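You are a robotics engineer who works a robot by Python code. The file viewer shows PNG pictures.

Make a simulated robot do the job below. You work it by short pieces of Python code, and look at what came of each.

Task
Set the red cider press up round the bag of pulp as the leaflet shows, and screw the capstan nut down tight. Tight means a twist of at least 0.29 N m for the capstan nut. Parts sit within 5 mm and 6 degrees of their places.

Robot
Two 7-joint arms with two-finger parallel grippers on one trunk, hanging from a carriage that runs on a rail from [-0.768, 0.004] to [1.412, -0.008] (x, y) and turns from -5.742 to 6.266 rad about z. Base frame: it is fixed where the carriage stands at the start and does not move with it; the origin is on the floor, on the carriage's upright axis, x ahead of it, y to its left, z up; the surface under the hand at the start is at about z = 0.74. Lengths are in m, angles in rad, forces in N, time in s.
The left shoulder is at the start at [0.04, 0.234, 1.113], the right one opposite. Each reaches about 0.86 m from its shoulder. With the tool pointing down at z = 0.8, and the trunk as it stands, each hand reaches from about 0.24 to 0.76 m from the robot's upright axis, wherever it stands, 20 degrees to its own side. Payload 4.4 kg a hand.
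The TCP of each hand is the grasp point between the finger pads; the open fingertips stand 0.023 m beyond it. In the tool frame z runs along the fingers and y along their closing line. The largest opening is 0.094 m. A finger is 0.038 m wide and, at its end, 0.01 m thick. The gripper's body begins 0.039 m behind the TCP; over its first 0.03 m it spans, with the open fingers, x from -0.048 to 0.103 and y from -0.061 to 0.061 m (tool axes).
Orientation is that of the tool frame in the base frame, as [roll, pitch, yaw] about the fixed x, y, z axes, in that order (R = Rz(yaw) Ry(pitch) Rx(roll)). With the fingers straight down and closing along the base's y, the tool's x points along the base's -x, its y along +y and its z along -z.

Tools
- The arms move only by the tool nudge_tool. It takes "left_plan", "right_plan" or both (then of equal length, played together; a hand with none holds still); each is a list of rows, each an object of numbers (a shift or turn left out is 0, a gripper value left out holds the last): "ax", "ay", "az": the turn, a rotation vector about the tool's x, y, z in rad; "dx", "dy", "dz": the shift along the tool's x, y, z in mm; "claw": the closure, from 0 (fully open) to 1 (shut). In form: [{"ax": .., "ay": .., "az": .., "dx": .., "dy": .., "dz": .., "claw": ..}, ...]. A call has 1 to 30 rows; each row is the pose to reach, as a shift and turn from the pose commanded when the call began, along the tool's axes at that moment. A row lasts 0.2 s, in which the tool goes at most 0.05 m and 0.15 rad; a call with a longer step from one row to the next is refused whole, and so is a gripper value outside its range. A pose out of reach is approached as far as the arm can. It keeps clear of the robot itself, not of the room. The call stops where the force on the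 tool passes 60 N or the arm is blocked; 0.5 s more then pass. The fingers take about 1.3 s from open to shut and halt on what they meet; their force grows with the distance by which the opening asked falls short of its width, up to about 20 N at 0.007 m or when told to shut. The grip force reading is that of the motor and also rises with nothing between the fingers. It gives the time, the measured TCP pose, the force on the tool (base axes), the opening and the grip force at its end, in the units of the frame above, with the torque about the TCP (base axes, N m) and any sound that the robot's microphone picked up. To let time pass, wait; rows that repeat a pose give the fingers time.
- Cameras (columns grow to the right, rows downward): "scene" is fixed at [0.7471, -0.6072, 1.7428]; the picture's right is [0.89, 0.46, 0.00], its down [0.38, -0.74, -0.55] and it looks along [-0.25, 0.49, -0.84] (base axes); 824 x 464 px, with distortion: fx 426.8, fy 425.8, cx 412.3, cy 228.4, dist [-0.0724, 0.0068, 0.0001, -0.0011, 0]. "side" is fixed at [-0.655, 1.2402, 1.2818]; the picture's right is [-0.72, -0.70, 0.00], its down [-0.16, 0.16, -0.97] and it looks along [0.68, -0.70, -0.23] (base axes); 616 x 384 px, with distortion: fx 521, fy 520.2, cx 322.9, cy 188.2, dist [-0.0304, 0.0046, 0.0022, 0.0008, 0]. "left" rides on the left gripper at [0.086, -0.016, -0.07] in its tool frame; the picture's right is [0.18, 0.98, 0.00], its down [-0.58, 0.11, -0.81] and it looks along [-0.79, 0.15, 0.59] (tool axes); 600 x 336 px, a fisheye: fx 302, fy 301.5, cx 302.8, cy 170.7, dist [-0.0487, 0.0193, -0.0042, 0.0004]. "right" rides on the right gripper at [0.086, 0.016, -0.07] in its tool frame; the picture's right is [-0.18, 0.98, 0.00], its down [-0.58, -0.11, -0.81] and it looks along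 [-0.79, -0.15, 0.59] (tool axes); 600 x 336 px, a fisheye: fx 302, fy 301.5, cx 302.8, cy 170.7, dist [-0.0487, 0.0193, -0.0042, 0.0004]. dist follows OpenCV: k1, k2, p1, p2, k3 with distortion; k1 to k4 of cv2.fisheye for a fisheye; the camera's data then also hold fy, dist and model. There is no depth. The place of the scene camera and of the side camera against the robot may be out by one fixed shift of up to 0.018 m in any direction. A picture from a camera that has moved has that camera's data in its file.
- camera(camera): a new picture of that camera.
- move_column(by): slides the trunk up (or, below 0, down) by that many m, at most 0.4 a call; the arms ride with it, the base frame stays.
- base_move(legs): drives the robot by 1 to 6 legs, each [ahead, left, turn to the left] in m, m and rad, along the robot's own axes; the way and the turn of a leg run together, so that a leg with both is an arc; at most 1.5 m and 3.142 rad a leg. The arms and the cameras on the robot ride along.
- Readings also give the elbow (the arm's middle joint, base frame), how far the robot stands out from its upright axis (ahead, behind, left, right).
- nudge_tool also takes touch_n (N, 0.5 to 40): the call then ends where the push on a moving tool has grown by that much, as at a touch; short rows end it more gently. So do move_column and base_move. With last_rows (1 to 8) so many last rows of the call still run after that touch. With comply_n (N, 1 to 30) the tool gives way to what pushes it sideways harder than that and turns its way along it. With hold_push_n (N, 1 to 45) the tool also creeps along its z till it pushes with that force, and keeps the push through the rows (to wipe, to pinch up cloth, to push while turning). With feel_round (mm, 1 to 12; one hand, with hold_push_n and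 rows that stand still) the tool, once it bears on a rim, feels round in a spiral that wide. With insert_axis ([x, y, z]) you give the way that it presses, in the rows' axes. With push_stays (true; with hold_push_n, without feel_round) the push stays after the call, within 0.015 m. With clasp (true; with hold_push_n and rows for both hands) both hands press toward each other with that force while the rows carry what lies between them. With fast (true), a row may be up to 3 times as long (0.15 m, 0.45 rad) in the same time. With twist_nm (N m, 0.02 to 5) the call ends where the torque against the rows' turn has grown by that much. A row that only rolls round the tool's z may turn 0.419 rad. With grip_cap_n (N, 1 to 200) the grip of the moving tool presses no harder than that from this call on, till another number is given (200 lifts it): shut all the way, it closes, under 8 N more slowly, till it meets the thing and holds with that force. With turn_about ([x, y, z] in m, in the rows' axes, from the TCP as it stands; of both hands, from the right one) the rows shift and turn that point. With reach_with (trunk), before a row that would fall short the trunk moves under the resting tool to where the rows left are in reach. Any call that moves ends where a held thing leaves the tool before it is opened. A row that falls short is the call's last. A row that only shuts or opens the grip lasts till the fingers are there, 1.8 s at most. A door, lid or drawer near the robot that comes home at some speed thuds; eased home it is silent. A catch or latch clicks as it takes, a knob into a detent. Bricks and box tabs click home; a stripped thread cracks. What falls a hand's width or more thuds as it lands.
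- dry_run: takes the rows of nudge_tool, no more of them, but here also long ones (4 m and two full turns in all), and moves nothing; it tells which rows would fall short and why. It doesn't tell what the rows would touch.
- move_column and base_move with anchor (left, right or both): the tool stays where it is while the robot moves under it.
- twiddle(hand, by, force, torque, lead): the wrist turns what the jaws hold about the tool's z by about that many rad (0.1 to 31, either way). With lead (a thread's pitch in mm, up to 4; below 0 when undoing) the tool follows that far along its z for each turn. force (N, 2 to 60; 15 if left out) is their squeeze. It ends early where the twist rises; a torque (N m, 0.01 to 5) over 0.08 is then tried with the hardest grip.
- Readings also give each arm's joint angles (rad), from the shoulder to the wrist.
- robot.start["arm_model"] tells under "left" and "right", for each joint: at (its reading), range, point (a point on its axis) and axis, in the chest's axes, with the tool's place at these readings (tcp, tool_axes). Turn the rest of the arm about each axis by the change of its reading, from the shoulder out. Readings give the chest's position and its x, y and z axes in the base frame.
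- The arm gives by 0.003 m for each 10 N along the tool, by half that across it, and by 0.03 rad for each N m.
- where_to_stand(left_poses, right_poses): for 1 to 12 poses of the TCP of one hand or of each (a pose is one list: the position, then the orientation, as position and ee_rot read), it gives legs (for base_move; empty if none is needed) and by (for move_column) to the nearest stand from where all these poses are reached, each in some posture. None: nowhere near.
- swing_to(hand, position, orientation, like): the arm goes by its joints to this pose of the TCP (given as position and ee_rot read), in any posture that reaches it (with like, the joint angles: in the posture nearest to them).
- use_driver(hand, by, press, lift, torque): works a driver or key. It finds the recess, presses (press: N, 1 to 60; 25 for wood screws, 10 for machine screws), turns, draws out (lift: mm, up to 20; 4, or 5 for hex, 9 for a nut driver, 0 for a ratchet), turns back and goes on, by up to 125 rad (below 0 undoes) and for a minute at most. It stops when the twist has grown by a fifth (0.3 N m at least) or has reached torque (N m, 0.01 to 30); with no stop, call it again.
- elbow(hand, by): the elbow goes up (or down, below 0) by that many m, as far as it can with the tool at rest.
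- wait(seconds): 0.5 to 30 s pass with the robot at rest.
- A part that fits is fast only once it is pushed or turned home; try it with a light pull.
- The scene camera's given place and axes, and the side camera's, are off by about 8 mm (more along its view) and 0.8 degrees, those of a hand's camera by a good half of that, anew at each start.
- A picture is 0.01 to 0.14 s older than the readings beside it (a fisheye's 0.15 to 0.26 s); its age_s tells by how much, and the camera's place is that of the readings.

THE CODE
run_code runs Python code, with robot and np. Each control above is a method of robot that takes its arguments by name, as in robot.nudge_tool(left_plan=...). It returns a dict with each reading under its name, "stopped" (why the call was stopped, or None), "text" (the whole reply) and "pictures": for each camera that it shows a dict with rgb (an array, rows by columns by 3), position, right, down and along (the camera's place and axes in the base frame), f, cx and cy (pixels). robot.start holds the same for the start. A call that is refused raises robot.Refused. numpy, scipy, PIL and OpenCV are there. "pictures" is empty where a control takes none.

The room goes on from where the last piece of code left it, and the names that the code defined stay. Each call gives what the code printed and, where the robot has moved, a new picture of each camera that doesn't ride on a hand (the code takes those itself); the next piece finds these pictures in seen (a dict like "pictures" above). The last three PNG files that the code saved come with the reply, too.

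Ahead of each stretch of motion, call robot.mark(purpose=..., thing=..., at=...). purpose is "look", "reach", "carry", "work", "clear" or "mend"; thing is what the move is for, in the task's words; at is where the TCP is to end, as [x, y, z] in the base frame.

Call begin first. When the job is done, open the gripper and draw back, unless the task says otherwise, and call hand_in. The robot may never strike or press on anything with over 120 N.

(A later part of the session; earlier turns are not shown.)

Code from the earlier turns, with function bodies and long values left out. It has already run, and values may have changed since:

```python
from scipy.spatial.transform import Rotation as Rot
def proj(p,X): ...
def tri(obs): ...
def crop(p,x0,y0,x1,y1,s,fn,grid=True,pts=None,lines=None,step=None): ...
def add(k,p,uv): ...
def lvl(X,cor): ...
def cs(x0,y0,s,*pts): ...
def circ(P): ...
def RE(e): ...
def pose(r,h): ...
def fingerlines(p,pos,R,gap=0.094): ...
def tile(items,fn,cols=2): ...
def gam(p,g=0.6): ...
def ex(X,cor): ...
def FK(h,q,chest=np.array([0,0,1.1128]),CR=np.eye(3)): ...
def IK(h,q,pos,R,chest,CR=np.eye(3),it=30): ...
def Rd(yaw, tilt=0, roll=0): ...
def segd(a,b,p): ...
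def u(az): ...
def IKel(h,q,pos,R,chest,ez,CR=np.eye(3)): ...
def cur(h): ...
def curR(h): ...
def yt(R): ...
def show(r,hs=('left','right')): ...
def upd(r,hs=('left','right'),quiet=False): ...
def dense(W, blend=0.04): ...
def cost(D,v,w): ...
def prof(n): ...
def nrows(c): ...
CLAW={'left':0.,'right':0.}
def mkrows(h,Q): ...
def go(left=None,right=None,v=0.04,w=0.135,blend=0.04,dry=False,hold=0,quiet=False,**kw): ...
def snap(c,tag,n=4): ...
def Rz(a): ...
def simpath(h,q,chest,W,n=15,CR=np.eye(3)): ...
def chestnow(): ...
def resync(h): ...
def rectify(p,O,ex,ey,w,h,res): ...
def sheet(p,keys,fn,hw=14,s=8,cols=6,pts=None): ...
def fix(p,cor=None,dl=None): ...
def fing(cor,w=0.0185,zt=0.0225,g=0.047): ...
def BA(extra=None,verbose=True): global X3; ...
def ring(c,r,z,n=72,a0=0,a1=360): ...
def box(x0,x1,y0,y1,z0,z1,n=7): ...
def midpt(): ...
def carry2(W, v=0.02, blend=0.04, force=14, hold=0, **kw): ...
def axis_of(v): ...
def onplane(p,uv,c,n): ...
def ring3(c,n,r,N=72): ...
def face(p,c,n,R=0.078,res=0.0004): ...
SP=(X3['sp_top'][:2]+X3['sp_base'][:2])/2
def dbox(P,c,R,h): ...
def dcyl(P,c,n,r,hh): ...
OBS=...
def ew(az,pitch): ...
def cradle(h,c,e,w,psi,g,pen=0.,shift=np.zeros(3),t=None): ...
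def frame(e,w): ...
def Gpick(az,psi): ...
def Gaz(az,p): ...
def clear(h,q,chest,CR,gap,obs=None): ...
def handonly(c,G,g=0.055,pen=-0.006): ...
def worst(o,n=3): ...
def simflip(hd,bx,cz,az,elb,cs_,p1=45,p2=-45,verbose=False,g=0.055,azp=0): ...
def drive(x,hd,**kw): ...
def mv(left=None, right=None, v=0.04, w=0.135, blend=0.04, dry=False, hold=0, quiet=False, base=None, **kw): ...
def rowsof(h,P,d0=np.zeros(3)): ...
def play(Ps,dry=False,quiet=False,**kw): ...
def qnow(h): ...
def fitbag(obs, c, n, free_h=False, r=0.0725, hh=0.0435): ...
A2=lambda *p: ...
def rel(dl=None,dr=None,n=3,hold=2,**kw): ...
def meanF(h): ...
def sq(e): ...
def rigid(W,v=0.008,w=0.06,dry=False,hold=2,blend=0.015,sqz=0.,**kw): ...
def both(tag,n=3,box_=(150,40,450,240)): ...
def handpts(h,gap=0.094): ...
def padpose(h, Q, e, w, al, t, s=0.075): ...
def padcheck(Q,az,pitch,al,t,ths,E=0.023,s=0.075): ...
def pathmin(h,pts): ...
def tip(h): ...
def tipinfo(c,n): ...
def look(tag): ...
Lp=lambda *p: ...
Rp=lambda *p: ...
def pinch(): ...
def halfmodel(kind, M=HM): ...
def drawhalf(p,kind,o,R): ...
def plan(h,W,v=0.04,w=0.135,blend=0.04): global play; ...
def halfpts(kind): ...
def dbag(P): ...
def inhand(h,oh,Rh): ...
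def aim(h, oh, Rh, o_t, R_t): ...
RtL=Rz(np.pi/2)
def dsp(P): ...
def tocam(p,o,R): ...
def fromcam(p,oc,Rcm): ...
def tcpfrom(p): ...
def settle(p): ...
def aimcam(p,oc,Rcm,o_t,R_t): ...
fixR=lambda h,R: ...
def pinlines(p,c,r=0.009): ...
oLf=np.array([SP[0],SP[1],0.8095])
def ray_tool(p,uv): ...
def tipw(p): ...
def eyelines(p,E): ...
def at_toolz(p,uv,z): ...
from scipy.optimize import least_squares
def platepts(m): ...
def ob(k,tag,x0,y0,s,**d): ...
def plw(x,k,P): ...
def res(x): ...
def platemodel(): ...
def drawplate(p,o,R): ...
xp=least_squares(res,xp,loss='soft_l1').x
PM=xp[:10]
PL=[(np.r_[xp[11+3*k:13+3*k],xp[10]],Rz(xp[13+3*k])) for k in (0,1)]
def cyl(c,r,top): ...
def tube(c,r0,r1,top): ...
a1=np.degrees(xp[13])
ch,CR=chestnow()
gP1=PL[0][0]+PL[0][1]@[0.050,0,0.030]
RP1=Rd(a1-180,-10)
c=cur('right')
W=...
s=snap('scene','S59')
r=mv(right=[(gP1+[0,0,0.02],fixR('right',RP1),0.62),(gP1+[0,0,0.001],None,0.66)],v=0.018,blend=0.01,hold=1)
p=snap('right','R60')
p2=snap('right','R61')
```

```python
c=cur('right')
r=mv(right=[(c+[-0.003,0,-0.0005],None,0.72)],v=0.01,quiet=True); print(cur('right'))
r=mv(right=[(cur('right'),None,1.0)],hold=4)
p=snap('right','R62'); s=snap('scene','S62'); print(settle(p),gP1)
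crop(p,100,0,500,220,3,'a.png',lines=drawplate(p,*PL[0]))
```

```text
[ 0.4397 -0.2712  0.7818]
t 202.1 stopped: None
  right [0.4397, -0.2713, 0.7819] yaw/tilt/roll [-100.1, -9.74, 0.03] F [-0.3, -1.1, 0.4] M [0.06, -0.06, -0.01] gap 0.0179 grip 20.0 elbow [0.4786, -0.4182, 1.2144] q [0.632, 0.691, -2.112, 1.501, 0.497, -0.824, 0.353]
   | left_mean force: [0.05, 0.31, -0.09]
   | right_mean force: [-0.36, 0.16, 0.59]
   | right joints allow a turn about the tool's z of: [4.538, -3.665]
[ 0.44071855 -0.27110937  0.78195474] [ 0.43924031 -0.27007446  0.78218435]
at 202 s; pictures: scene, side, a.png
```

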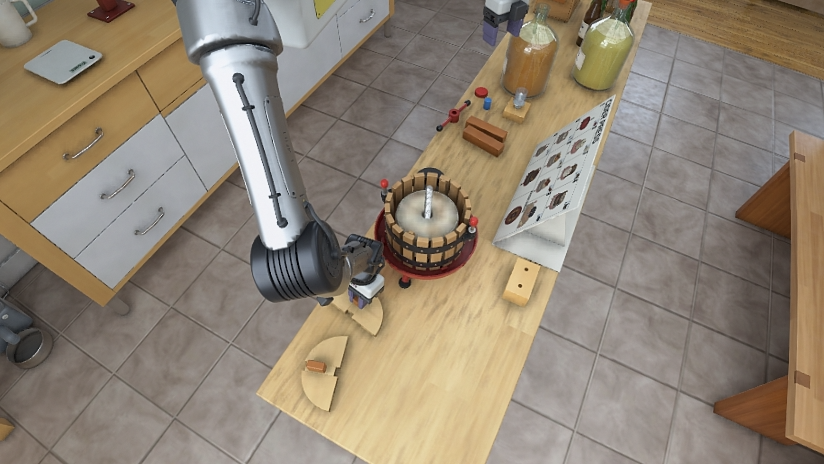

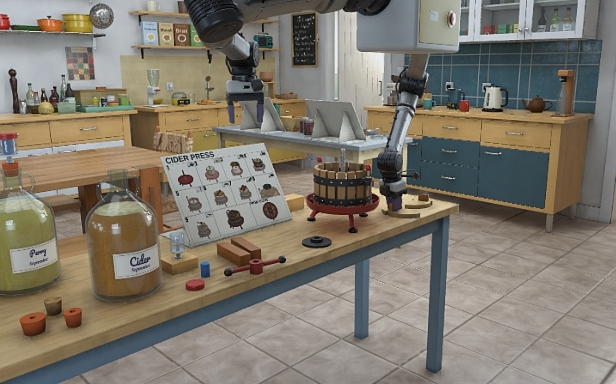

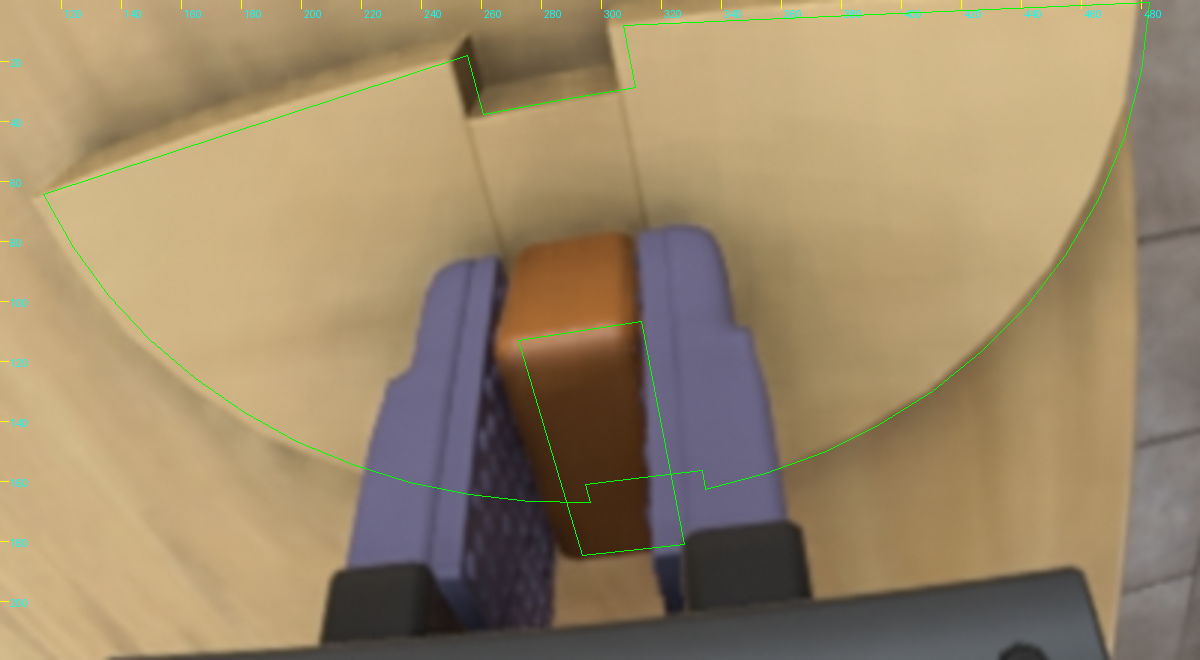

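```python
def fitplate(p,x0,y0,s,o0,R0,full=False,**d):
    M=platepts(PM); f=fix(p)
    def pose(x): return o0+(np.r_[x[:2],0] if not full else np.r_[x[:2],x[3]]), Rot.from_rotvec([0,0,x[2]] if not full else [x[4],x[5],x[2]]).as_matrix()@R0
    def rs(x):
        o,R=pose(x); return np.concatenate([proj(f,o+R@np.array(M[n],float))[0]-np.array([x0+xy[0]/s-.5,y0+xy[1]/s-.5]) for n,xy in d.items()])
    x=least_squares(rs,np.zeros(6 if full else 3),x_scale=0.01).x; print('fit',x.round(4),rs(x).round(1)); return pose(x)
oP,RP=fitplate(p,100,0,3,*PL[0],A=(32,198),n1=(451,58),n3=(468,120),n4=(622,91),n2=(607,27))
ocP,RcP=tocam(p,oP,RP)
crop(p,100,0,500,220,3,'a.png',lines=drawplate(p,oP,RP))
R,a,b,c_,e=PM[:5]; cx=(e*e+a*a-R*R)/(2*e); print(cx)
CEN=np.array([0.5108,-0.0622])
RtP=Rz(np.pi/2); Pt,Rcmd=aimcam(p,ocP,RcP,np.r_[CEN+[0,0.002+0.003],0.9375+0.015+0.012],RtP); print(Pt)
t_,R_=tcpfrom(p); ohP=R_.T@(oP-t_); RhP=R_.T@RP
def platecloud():
    L=np.concatenate([np.concatenate([np.linspace(a,b,4) for a,b in zip(l[:-1],l[1:])]) for l in platemodel()[:2]]+[np.linspace([0,-.085,0],[0,-.011,0],12),np.linspace([0,.085,0],[0,.011,0],12)])
    G=np.array([[x,y,0] for x in np.arange(0.012,0.078,0.008) for y in np.arange(-.08,.081,0.008) if np.hypot(x,y)<0.08]); L=np.r_[L,G]
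    return np.r_[L,L-[0,0,0.015]]
PC=platecloud(); c=cur('right')
W=[(c+[0,-0.008,0.19],None,None),(np.array([0.47,-0.19,1.07]),None,None),(np.r_[Pt[0],Pt[1]+0.002,1.072],Rcmd,None),(np.r_[Pt[0],Pt[1]+0.003,1.03],None,None),(Pt,None,None)]
q=qnow('right')
for Pp,R,cl in plan('right',W,v=0.035,blend=0.04):
    q,e=IK('right',q,Pp,R,ch,CR); Hp=Pp+(ohP+PC@RhP.T)@R.T
    print(Pp.round(3),{k:round(float(OBS[k](Hp).min()),3) for k in ('basket','spindle','pinB','rim')},worst(clear('right',q,ch,CR,0.02),2),q.round(2))
mv(right=W,dry=True);
```

```text
fit [ 0.0021 -0.0003 -0.0019] [ 0.7 -0.2  0.4  0.3  0.2 -0.6 -0.9 -0.2 -0.1  0.4]
-0.0014785826333990307
[ 0.51013391 -0.00781717  0.99427039]
[ 0.441 -0.272  0.794] {'basket': 0.084, 'spindle': 0.179, 'pinB': 0.167, 'rim': 0.069} [('rH-table', 0.029), ('rH-rim', 0.032)] [ 0.65  0.71 -2.12  1.55  0.49 -0.85  0.35]
[ 0.441 -0.273  0.819] {'basket': 0.085, 'spindle': 0.18, 'pinB': 0.168, 'rim': 0.06} [('rA-basket', 0.043), ('rH-rim', 0.046)] [ 0.68  0.76 -2.12  1.65  0.48 -0.9   0.36]
[ 0.441 -0.274  0.852] {'basket': 0.086, 'spindle': 0.181, 'pinB': 0.17, 'rim': 0.06} [('rH-basket', 0.052), ('rA-basket', 0.062)] [ 0.73  0.83 -2.13  1.78  0.48 -0.97  0.36]
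[ 0.441 -0.275  0.885] {'basket': 0.088, 'spindle': 0.183, 'pinB': 0.171, 'rim': 0.063} [('rH-basket', 0.059), ('rA-basket', 0.077)] [ 0.78  0.89 -2.13  1.9   0.48 -1.03  0.36]
[ 0.441 -0.277  0.919] {'basket': 0.089, 'spindle': 0.184, 'pinB': 0.172, 'rim': 0.077} [('rH-basket', 0.067), ('rA-basket', 0.097)] [ 0.83  0.95 -2.14  2.02  0.49 -1.09  0.35]
[ 0.441 -0.276  0.952] {'basket': 0.088, 'spindle': 0.183, 'pinB': 0.172, 'rim': 0.099} [('rH-basket', 0.085), ('rA-basket', 0.121)] [ 0.88  1.   -2.14  2.12  0.51 -1.15  0.34]
[ 0.445 -0.266  0.983] {'basket': 0.077, 'spindle': 0.172, 'pinB': 0.162, 'rim': 0.119} [('rH-basket', 0.097), ('rA-basket', 0.139)] [ 0.92  1.02 -2.12  2.22  0.55 -1.22  0.33]
[ 0.452 -0.246  1.009] {'basket': 0.062, 'spindle': 0.151, 'pinB': 0.143, 'rim': 0.136} [('rH-basket', 0.087), ('rH-spindle', 0.134)] [ 0.97  1.   -2.1   2.28  0.61 -1.3   0.35]
[ 0.459 -0.224  1.033] {'basket': 0.06, 'spindle': 0.128, 'pinB': 0.127, 'rim': 0.157} [('rH-basket', 0.086), ('rH-spindle', 0.126)] [ 1.01  0.96 -2.06  2.33  0.68 -1.37  0.37]
[ 0.466 -0.2    1.055] {'basket': 0.073, 'spindle': 0.104, 'pinB': 0.115, 'rim': 0.179} [('rH-basket', 0.095), ('rH-spindle', 0.124)] [ 1.04  0.91 -2.02  2.37  0.75 -1.44  0.41]
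[ 0.474 -0.171  1.068] {'basket': 0.085, 'spindle': 0.076, 'pinB': 0.101, 'rim': 0.192} [('rH-spindle', 0.099), ('rH-basket', 0.105)] [ 1.07  0.83 -1.99  2.37  0.82 -1.49  0.43]
[ 0.481 -0.139  1.071] {'basket': 0.088, 'spindle': 0.046, 'pinB': 0.085, 'rim': 0.194} [('rH-spindle', 0.071), ('rH-basket', 0.108)] [ 1.08  0.73 -1.96  2.33  0.87 -1.52  0.45]
[ 0.488 -0.106  1.071] {'basket': 0.088, 'spindle': 0.025, 'pinB': 0.073, 'rim': 0.195} [('rH-spindle', 0.049), ('rH-pinB', 0.108)] [ 1.08  0.63 -1.93  2.27  0.91 -1.54  0.45]
[ 0.495 -0.073  1.071] {'basket': 0.089, 'spindle': 0.024, 'pinB': 0.068, 'rim': 0.196} [('rH-spindle', 0.043), ('rH-pinB', 0.109)] [ 1.09  0.54 -1.91  2.21  0.95 -1.56  0.43]
[ 0.502 -0.041  1.072] {'basket': 0.089, 'spindle': 0.025, 'pinB': 0.068, 'rim': 0.198} [('rH-spindle', 0.048), ('rH-basket', 0.116)] [ 1.1   0.45 -1.88  2.14  0.99 -1.57  0.41]
[ 0.509 -0.01   1.063] {'basket': 0.08, 'spindle': 0.016, 'pinB': 0.06, 'rim': 0.191} [('rH-spindle', 0.047), ('rH-basket', 0.101)] [ 1.09  0.36 -1.87  2.05  1.   -1.56  0.38]
[ 0.51  -0.005  1.031] {'basket': 0.048, 'spindle': 0.004, 'pinB': 0.031, 'rim': 0.159} [('rH-spindle', 0.029), ('rH-basket', 0.069)] [ 1.05  0.34 -1.9   1.97  0.96 -1.51  0.35]
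[ 0.51  -0.007  1.006] {'basket': 0.023, 'spindle': 0.003, 'pinB': 0.017, 'rim': 0.135} [('rH-spindle', 0.026), ('rH-basket', 0.045)] [ 1.01  0.33 -1.93  1.91  0.92 -1.47  0.33]
[ 0.51  -0.008  0.994] {'basket': 0.012, 'spindle': 0.003, 'pinB': 0.017, 'rim': 0.124} [('rH-spindle', 0.025), ('rH-basket', 0.035)] [ 1.    0.33 -1.94  1.88  0.91 -1.45  0.32]
17 rows: every row is in reach
at 202 s; pictures: scene, side, a.png
```

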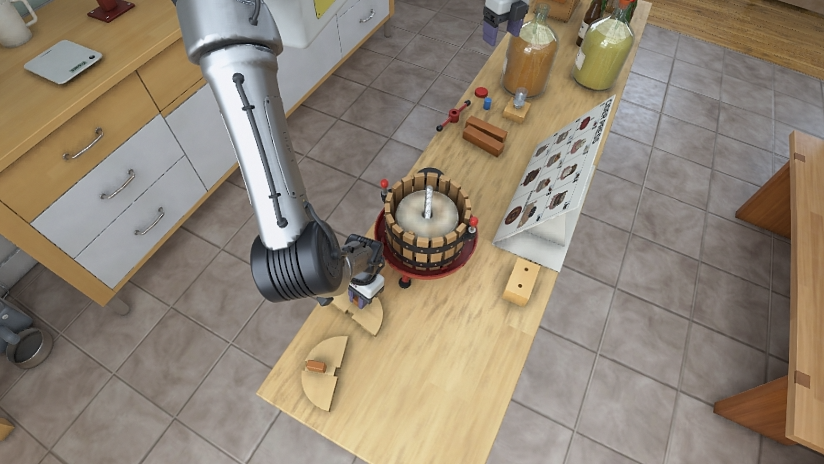

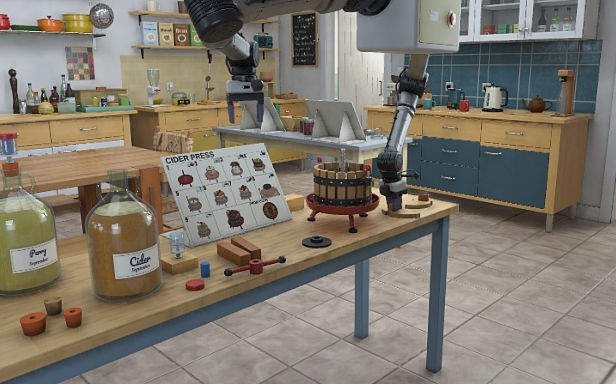

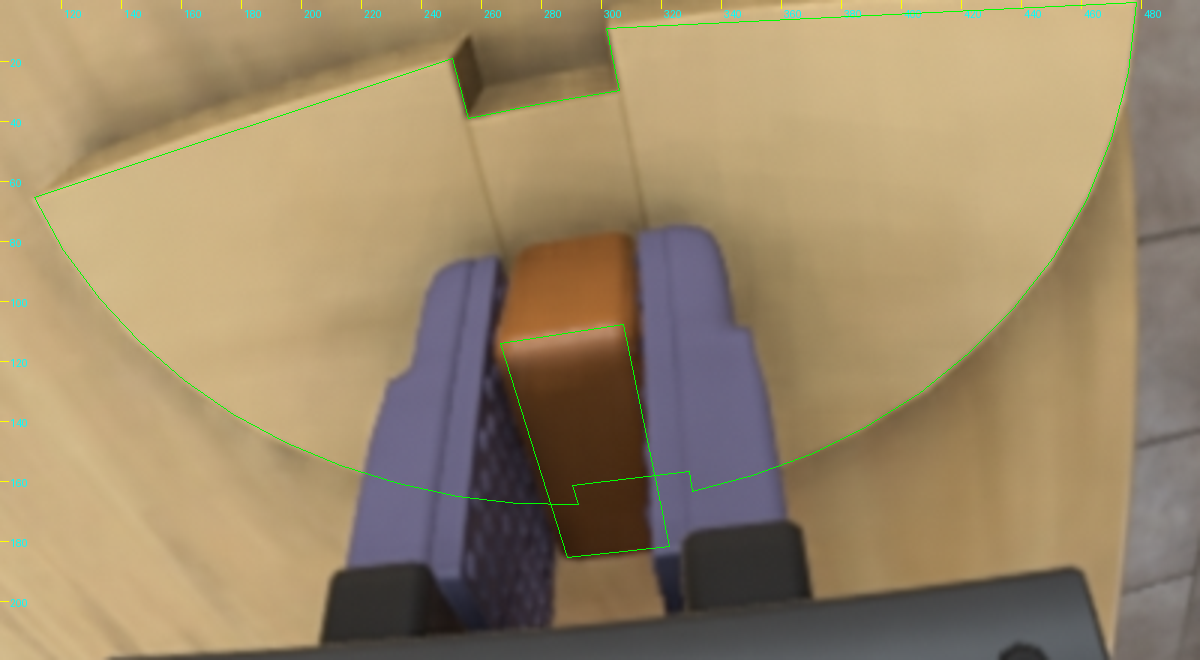

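```python
robot.mark(purpose="carry",thing="first half plate",at=[0.510,-0.011,0.941])
W=[(c+[0,-0.008,0.19],None,None),(np.array([0.47,-0.19,1.072]),None,None),(np.r_[Pt[0],Pt[1]+0.018,1.075],Rcmd,None),(np.r_[Pt[0],Pt[1]+0.017,1.008],None,None)]
r=mv(right=W,v=0.035,blend=0.03,hold=3)
p=snap('right','R63'); s=snap('scene','S63'); d=snap('side','D63'); print(settle(p))
o,R=fromcam(p,ocP,RcP); print(o,o[:2]-CEN,Rot.from_matrix(R@RtP.T).as_rotvec(degrees=True))
def spl(p): f=fix(p); return [proj(f,ring(SP[:2],0.008,z,25)) for z in (0.96,0.98,0.995)]+[proj(f,ring(SP[:2],0.005,1.0005,25))]
crop(p,0,0,600,336,2,'a.png',lines=drawplate(p,o,R)+spl(p)+drawhalf(p,'L',oLf,RtL))
crop(d,280,110,420,250,7,'c.png',lines=drawplate(d,o,R))
```

```text
t 206.7 stopped: None
  right [0.5132, 0.0069, 1.009] yaw/tilt/roll [-89.61, -9.85, 0.03] F [0.3, -0.8, -1.7] M [0.02, 0.0, 0.04] gap 0.0179 grip 20.2 elbow [0.5977, -0.2648, 1.2753] q [1.031, 0.298, -1.923, 1.887, 0.956, -1.468, 0.339]
   | left_mean force: [0.03, 0.04, 0.0]
   | right_mean force: [0.09, 0.25, -1.01]
   | right joints allow a turn about the tool's z of: [4.014, -3.665]
[0.51342133 0.00645316 1.0086199 ]
[ 0.51348011 -0.04368059  0.97860242] [0.00268011 0.01851941] [-0.21686402 -0.02198213  0.20607727]
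at 207 s; pictures: scene, side, a.png, c.png
```

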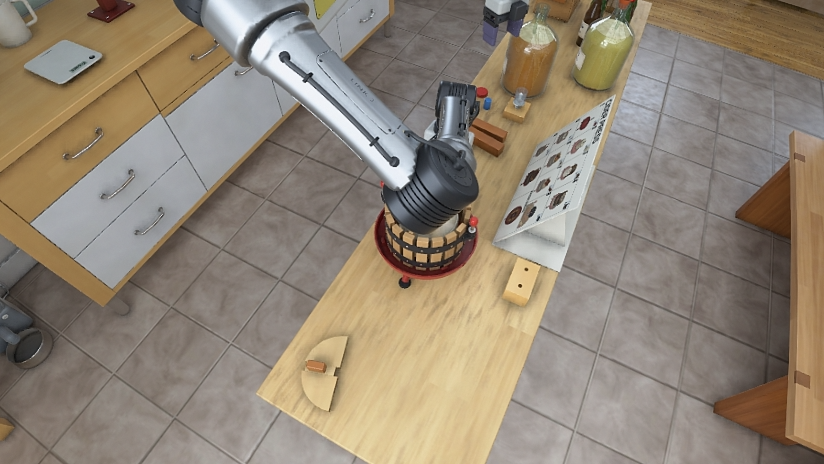

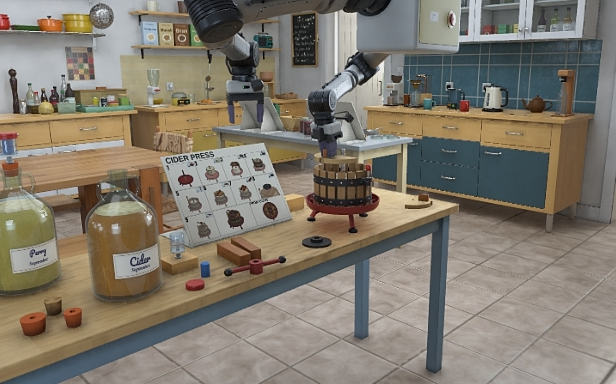

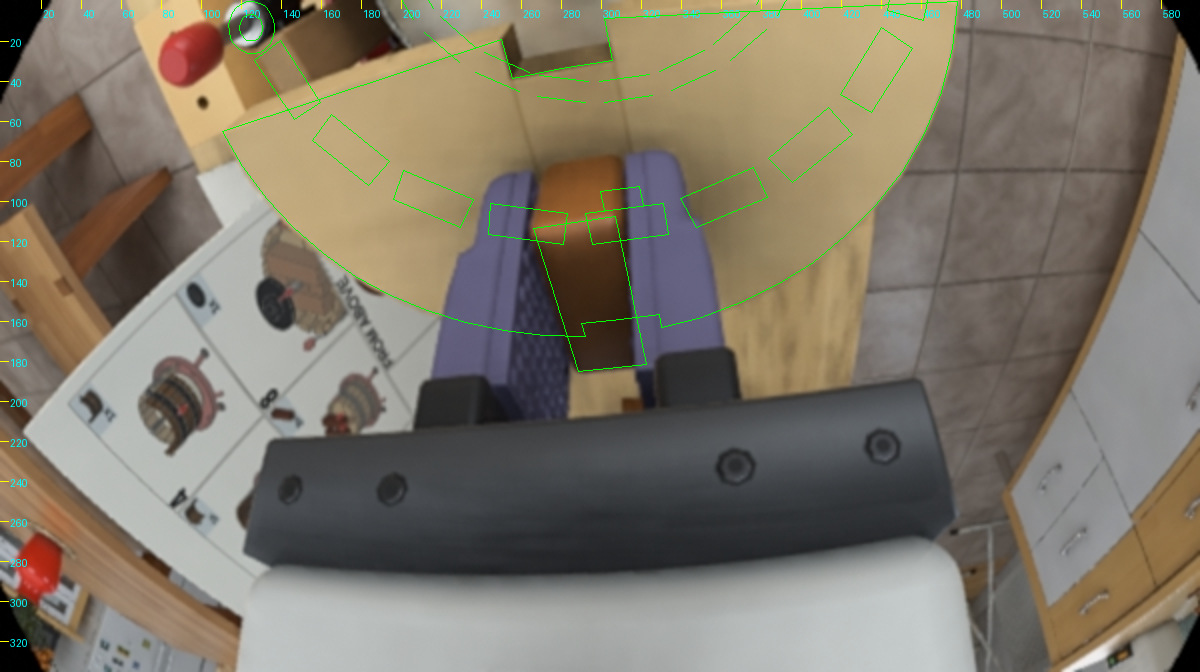

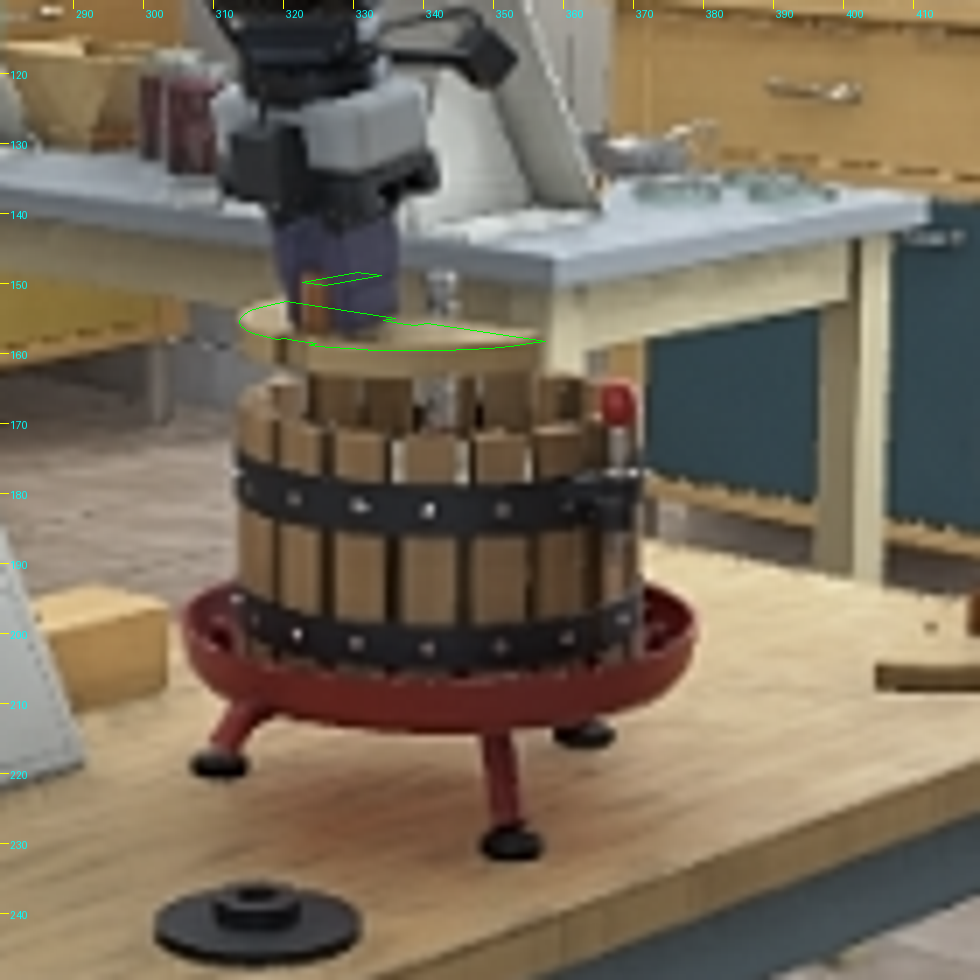

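```python
CEN=np.array([0.511,-0.0622]); RtP=Rz(np.pi/2-np.radians(0.3))
Pt,Rcmd=aimcam(p,ocP,RcP,np.r_[CEN+[0,0.002],0.958],RtP); c=cur('right'); print(Pt-c)
r=mv(right=[(np.r_[Pt[0],c[1]-0.006,c[2]-0.006],Rcmd,None),(Pt,None,None)],v=0.006,blend=0.004,hold=3,touch_n=4)
p=snap('right','R64'); d=snap('side','D64'); s=snap('scene','S64'); print(settle(p))
o,R=fromcam(p,ocP,RcP); print(o,o[:2]-CEN,Rot.from_matrix(R@RtP.T).as_rotvec(degrees=True))
crop(p,60,0,540,200,2.5,'a.png',lines=drawplate(p,o,R)+spl(p)+drawhalf(p,'L',oLf,RtL))
crop(d,300,130,390,200,11,'c.png',lines=drawplate(d,o,R))
```

```text
[-0.00203064 -0.01663539 -0.02041467]
t 208.9 stopped: None
  right [0.5096, -0.0078, 0.9856] yaw/tilt/roll [-90.13, -9.85, -0.03] F [0.9, 0.4, -1.9] M [0.02, 0.0, 0.01] gap 0.0179 grip 19.7 elbow [0.5898, -0.2766, 1.2639] q [1.0, 0.326, -1.948, 1.873, 0.913, -1.431, 0.335]
   | left_mean force: [-0.43, 0.24, 0.24]
   | right_mean force: [0.09, -0.06, -1.12]
   | right joints allow a turn about the tool's z of: [4.014, -3.665]
[ 0.51007634 -0.00849052  0.98698977]
[ 0.51000043 -0.05885092  0.95871829] [-0.00099957  0.00334908] [-0.18969869 -0.03872569  0.04578571]
at 209 s; pictures: scene, side, a.png, c.png
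```

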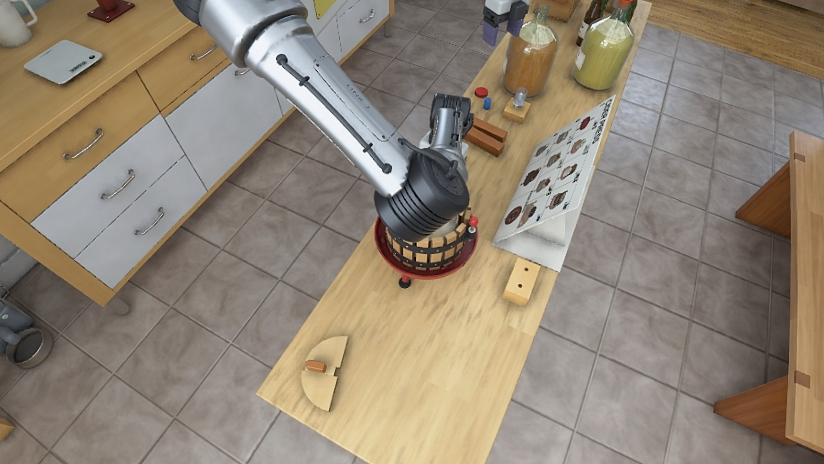

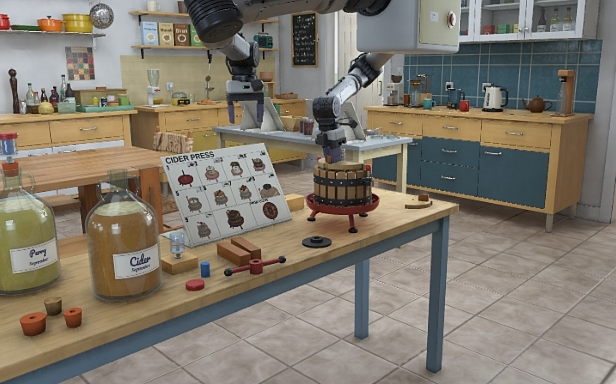

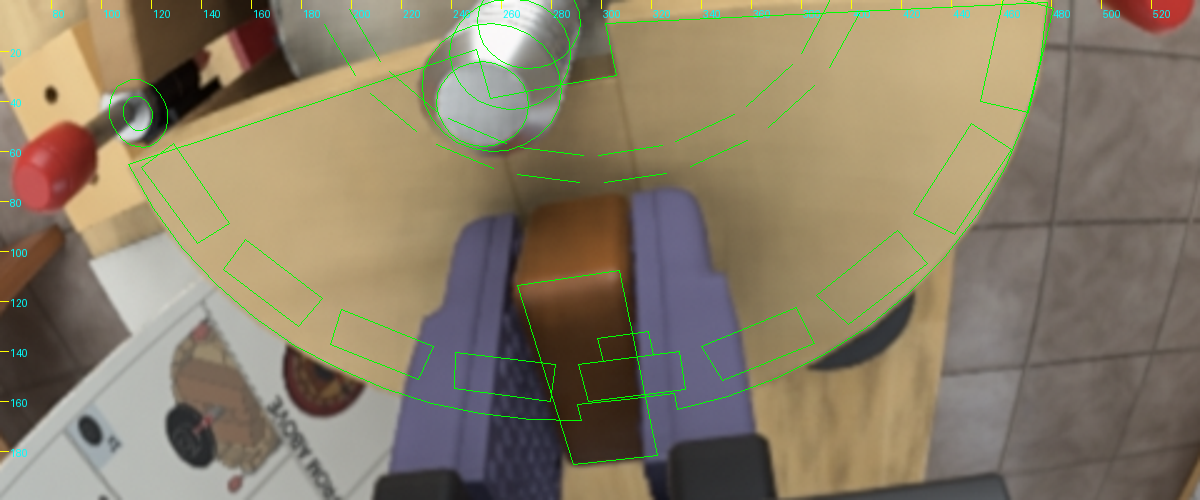

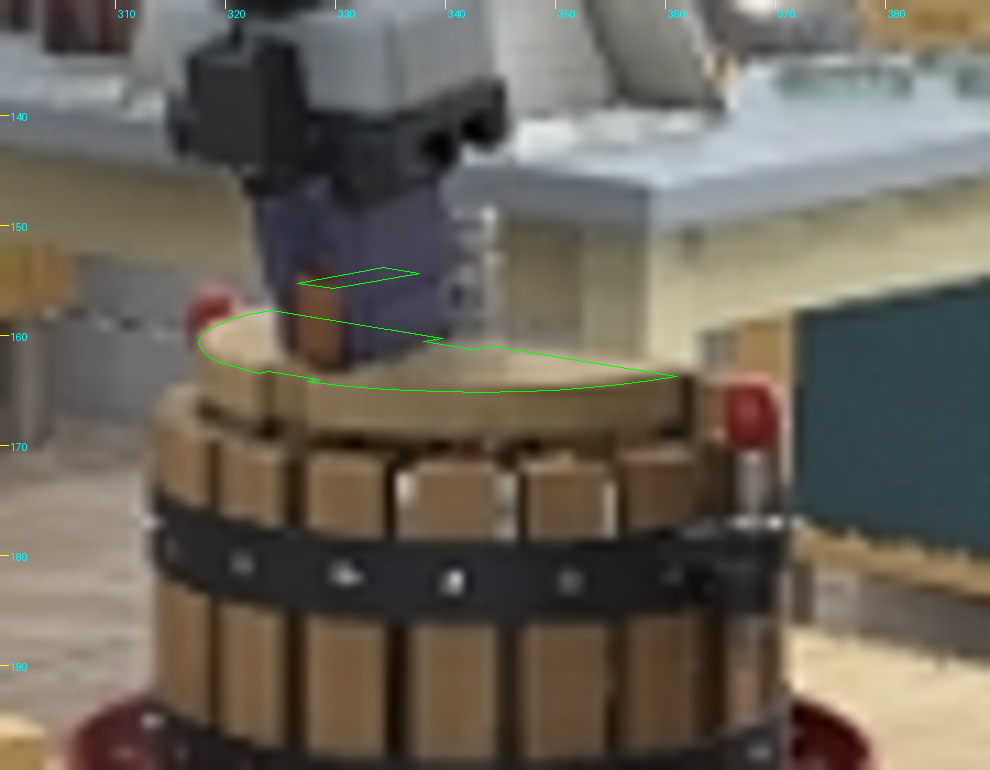

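```python
c=cur('right')
r=mv(right=[(c+[0.0008,-0.0024,-0.003],None,None),(c+[0.0008,-0.0024,-0.054],None,None)],v=0.005,blend=0.002,touch_n=4)
p=snap('right','R65'); d=snap('side','D65'); s=snap('scene','S65'); print(settle(p))
o,R=fromcam(p,ocP,RcP); print(o,o[:2]-CEN,Rot.from_matrix(R@RtP.T).as_rotvec(degrees=True))
crop(p,0,0,600,336,2,'a.png',lines=drawplate(p,o,R)+drawhalf(p,'L',oLf,RtL))
crop(d,300,120,390,200,11,'c.png',lines=drawplate(d,o,R))
```

```text
t 211.8 stopped: stopped in row 12 (right hand): the force on the tool changed by as much as was asked; the commanded pose now lies on the row's line, as far along as the tool got
  right [0.5099, -0.0106, 0.9473] yaw/tilt/roll [-90.13, -9.74, 0.09] F [0.0, 0.0, 0.7] M [0.03, 0.02, -0.04] gap 0.0179 grip 19.6 elbow [0.5788, -0.2723, 1.2451] q [0.939, 0.311, -1.969, 1.763, 0.864, -1.363, 0.295]
   | right joints allow a turn about the tool's z of: [4.014, -3.665]
   | stopped in row 12 (right hand): the force on the tool changed by as much as was asked; the commanded pose now lies on the row's line, as far along as the tool got
[ 0.51003222 -0.01126671  0.94666162]
[ 0.50940831 -0.06156872  0.91630867] [-0.00159169  0.00063128] [-0.1264594   0.09083384 -0.11193683]
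at 212 s; pictures: scene, side, a.png, c.png
```

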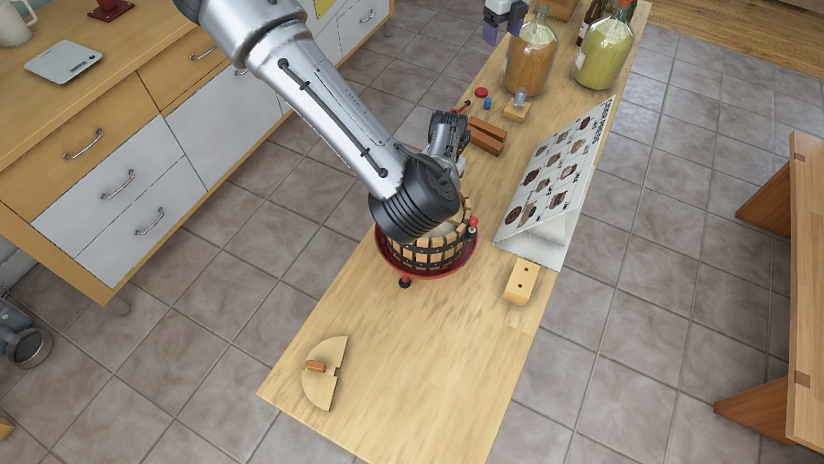

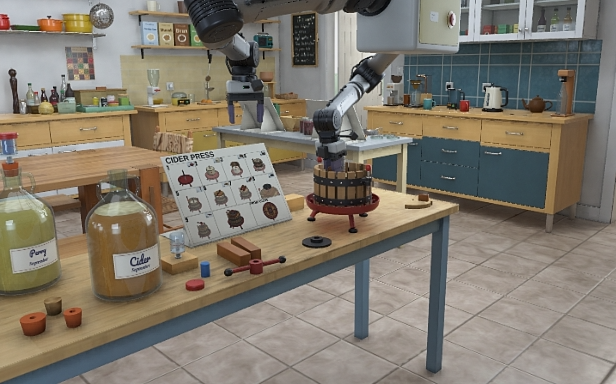

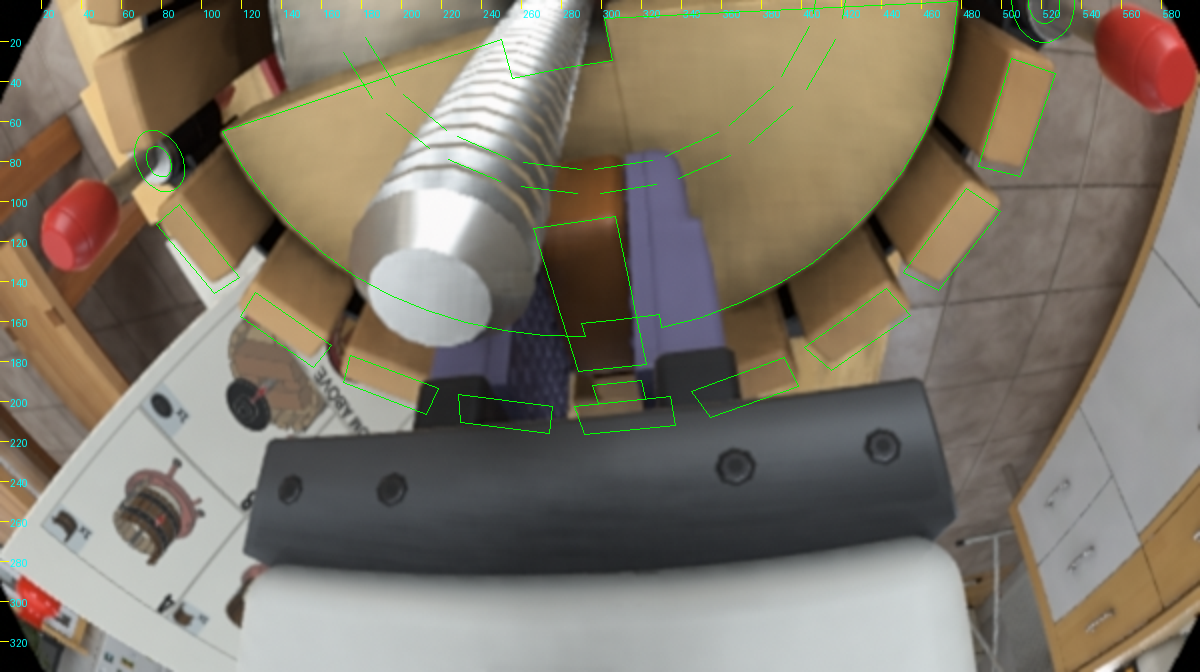

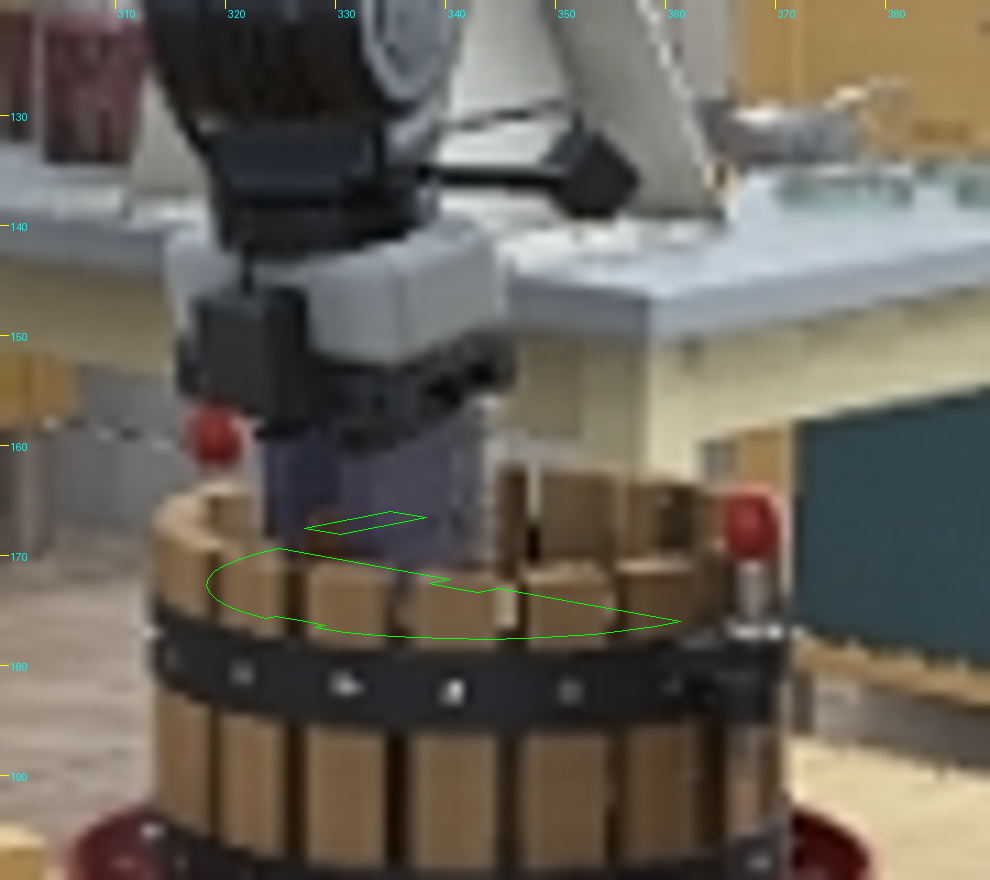

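```python
a2=np.degrees(xp[16]); ch,CR=chestnow()
for tl in (10,15,20):
    for lx in (0.052,0.056):
        gp=PL[1][0]+PL[1][1]@[lx,0,0.0305]; q=np.array([0.84,0.9,-2.1,1.6,0.5,-0.9,1.4])
        q,e=IK('right',q,gp,Rd(a2-360,tl),ch,CR); o1=clear('right',q,ch,CR,0.04); out=[]
        for z in (0.99,0.96,0.947):
            q,e=IK('right',q,np.r_[SP[0],SP[1]-lx-0.002,z],Rd(-90,tl),ch,CR); o2=clear('right',q,ch,CR,0.034); out.append((round(o2['rH-spindle'],3),round(o2['rH-basket'],3)))
        print(tl,lx,'pick',worst(o1,1),'place',np.array(out).tolist(),q.round(2))
gP2=PL[1][0]+PL[1][1]@[0.054,0,0.0305]; RP2=Rd(a2-360,15)
c=cur('right'); CLAW_=CLAW['right']; CLAW['right']=0.64
W=[(c+[0,0.003,0.115],None,None),(np.array([0.50,-0.17,1.06]),Rd(-110,0),None),(gP2+[0,0,0.14],fixR('right',RP2),0.58),(gP2+[0,0,0.05],None,None)]
q=qnow('right')
for Pp,R,cl in plan('right',W+[(gP2,None,None)],v=0.04,blend=0.025):
    q,e=IK('right',q,Pp,R,ch,CR); print(Pp.round(3),worst(clear('right',q,ch,CR,0.04),2),q.round(2))
mv(right=W+[(gP2,None,None)],dry=True); CLAW['right']=CLAW_
```

```text
10 0.052 pick [('rH-table', 0.018)] place [[0.028, 0.03], [0.021, 0.013], [0.01, 0.009]] [ 1.26  0.5  -2.49  1.97  0.53 -0.69  0.66]
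10 0.056 pick [('rH-table', 0.018)] place [[0.031, 0.029], [0.022, 0.01], [0.013, 0.005]] [ 1.26  0.52 -2.49  1.98  0.53 -0.69  0.65]
15 0.052 pick [('rH-table', 0.017)] place [[0.026, 0.03], [0.026, 0.015], [0.016, 0.01]] [ 1.24  0.56 -2.47  1.97  0.44 -0.62  0.68]
15 0.056 pick [('rH-table', 0.017)] place [[0.03, 0.028], [0.028, 0.011], [0.019, 0.006]] [ 1.24  0.57 -2.47  1.97  0.44 -0.61  0.67]
20 0.052 pick [('rH-table', 0.016)] place [[0.025, 0.031], [0.025, 0.015], [0.022, 0.01]] [ 1.2   0.62 -2.42  1.97  0.36 -0.55  0.66]
20 0.056 pick [('rH-table', 0.016)] place [[0.028, 0.029], [0.028, 0.012], [0.025, 0.007]] [ 1.2   0.63 -2.43  1.97  0.36 -0.54  0.65]
[ 0.51  -0.011  0.96 ] [('rH-basket', 0.015), ('rH-spindle', 0.02)] [ 0.96  0.32 -1.96  1.8   0.87 -1.39  0.3 ]
[ 0.51  -0.01   0.989] [('rH-spindle', 0.027), ('rH-basket', 0.029)] [ 1.    0.33 -1.94  1.87  0.91 -1.44  0.32]
[ 0.51  -0.009  1.027] [('rH-spindle', 0.028), ('rH-basket', 0.065)] [ 1.05  0.35 -1.91  1.97  0.96 -1.5   0.35]
[ 0.509 -0.022  1.06 ] [('rH-spindle', 0.042), ('rH-basket', 0.099)] [ 1.09  0.4  -1.88  2.07  0.99 -1.54  0.4 ]
[ 0.507 -0.059  1.061] [('rH-spindle', 0.037), ('rH-pinB', 0.104)] [ 1.08  0.53 -1.88  2.16  0.94 -1.5   0.45]
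[ 0.504 -0.097  1.061] [('rH-spindle', 0.039), ('rH-pinB', 0.104)] [ 1.06  0.66 -1.89  2.23  0.88 -1.44  0.48]
[ 0.502 -0.136  1.06 ] [('rH-spindle', 0.059), ('rH-basket', 0.1)] [ 1.04  0.8  -1.9   2.29  0.82 -1.37  0.5 ]
[ 0.499 -0.173  1.057] [('rH-spindle', 0.087), ('rH-basket', 0.096)] [ 1.02  0.93 -1.91  2.32  0.76 -1.29  0.51]
[ 0.491 -0.208  1.042] [('rH-basket', 0.084), ('rH-spindle', 0.114)] [ 0.96  1.04 -1.92  2.32  0.67 -1.2   0.56]
[ 0.484 -0.242  1.027] [('rH-basket', 0.083), ('rH-spindle', 0.145)] [ 0.9   1.14 -1.93  2.3   0.57 -1.1   0.62]
[ 0.476 -0.276  1.011] [('rH-basket', 0.096), ('rH-spindle', 0.167)] [ 0.84  1.22 -1.93  2.27  0.49 -0.99  0.69]
[ 0.468 -0.309  0.995] [('rH-basket', 0.12), ('rH-rim', 0.168)] [ 0.78  1.29 -1.93  2.22  0.4  -0.87  0.78]
[ 0.461 -0.343  0.979] [('rH-basket', 0.149), ('rH-rim', 0.176)] [ 0.72  1.34 -1.93  2.16  0.31 -0.76  0.89]
[ 0.453 -0.377  0.963] [('rH-basket', 0.172), ('rH-rim', 0.192)] [ 0.65  1.38 -1.92  2.08  0.2  -0.64  1.04]
[ 0.445 -0.411  0.947] [('rH-table', 0.181), ('rH-basket', 0.198)] [ 0.57  1.4  -1.9   1.99  0.07 -0.53  1.24]
[ 0.438 -0.445  0.932] [('rH-table', 0.165), ('rH-basket', 0.228)] [ 0.48  1.41 -1.86  1.89 -0.11 -0.44  1.49]
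[ 0.433 -0.464  0.901] [('rH-table', 0.135), ('rA-table', 0.228)] [ 0.38  1.36 -1.81  1.76 -0.28 -0.39  1.72]
[ 0.433 -0.464  0.863] [('rH-table', 0.096), ('rA-table', 0.19)] [ 0.33  1.26 -1.77  1.63 -0.37 -0.36  1.81]
[ 0.433 -0.464  0.825] [('rH-table', 0.058), ('rA-table', 0.152)] [ 0.26  1.16 -1.72  1.48 -0.45 -0.32  1.89]
[ 0.433 -0.464  0.796] [('rH-table', 0.03), ('rA-table', 0.123)] [ 0.21  1.09 -1.67  1.36 -0.52 -0.27  1.95]
[ 0.433 -0.464  0.783] [('rH-table', 0.016), ('rA-table', 0.11)] [ 0.18  1.05 -1.63  1.29 -0.55 -0.25  1.97]
20 rows: every row is in reach
at 212 s; pictures: scene, side
```

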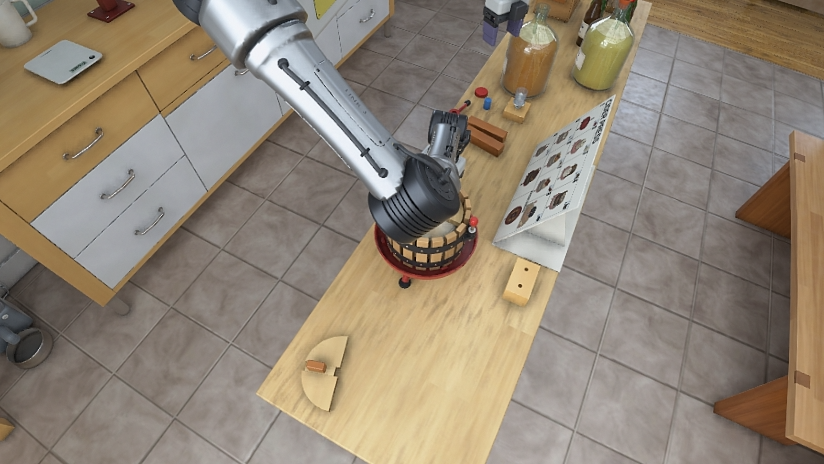

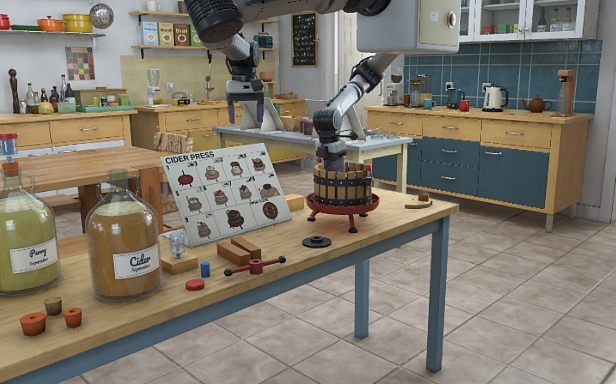

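```python
robot.mark(purpose="clear",thing="first half plate",at=[0.51,-0.008,1.06])
r=mv(right=[(cur('right'),None,0.66)],hold=2,quiet=True); print(r['right_finger_gap'])
p=snap('right','R66'); settle(p)
gP2=PL[1][0]+PL[1][1]@[0.053,0,0.0305]; RP2=Rd(a2-360,14)
robot.mark(purpose="reach",thing="second half plate",at=[float(x) for x in gP2])
c=cur('right')
W=[(c+[0,0.003,0.115],None,None),(np.array([0.50,-0.17,1.06]),Rd(-110,0),None),(gP2+[0,0,0.14],fixR('right',RP2),0.58),(gP2+[0,0,0.045],None,None)]
r=mv(right=W,v=0.04,blend=0.025,hold=3)
p2=snap('right','R67'); s=snap('scene','S67'); print(settle(p2))
crop(p2,100,0,500,220,3,'a.png',lines=drawplate(p2,*PL[1]))
oP1=np.r_[CEN+[0,0.0015],0.916]
crop(s,350,160,510,310,7,'b.png',lines=drawplate(s,oP1,RtP))
```

```text
0.0316
t 217.7 stopped: None
  right [0.4284, -0.4604, 0.8231] yaw/tilt/roll [-162.78, 13.98, -0.31] F [-0.8, 0.4, 0.0] M [-0.04, 0.03, 0.0] gap 0.0399 grip 0.1 elbow [0.3637, -0.5501, 1.2976] q [0.218, 1.161, -1.669, 1.484, -0.386, -0.316, 1.824]
   | left_mean force: [0.03, 0.09, 0.15]
   | right_mean force: [-0.01, -0.06, -0.32]
   | right joints allow a turn about the tool's z of: [5.585, -5.585]
[ 0.42888636 -0.46121866  0.82340772]
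at 218 s; pictures: scene, side, a.png, b.png
```

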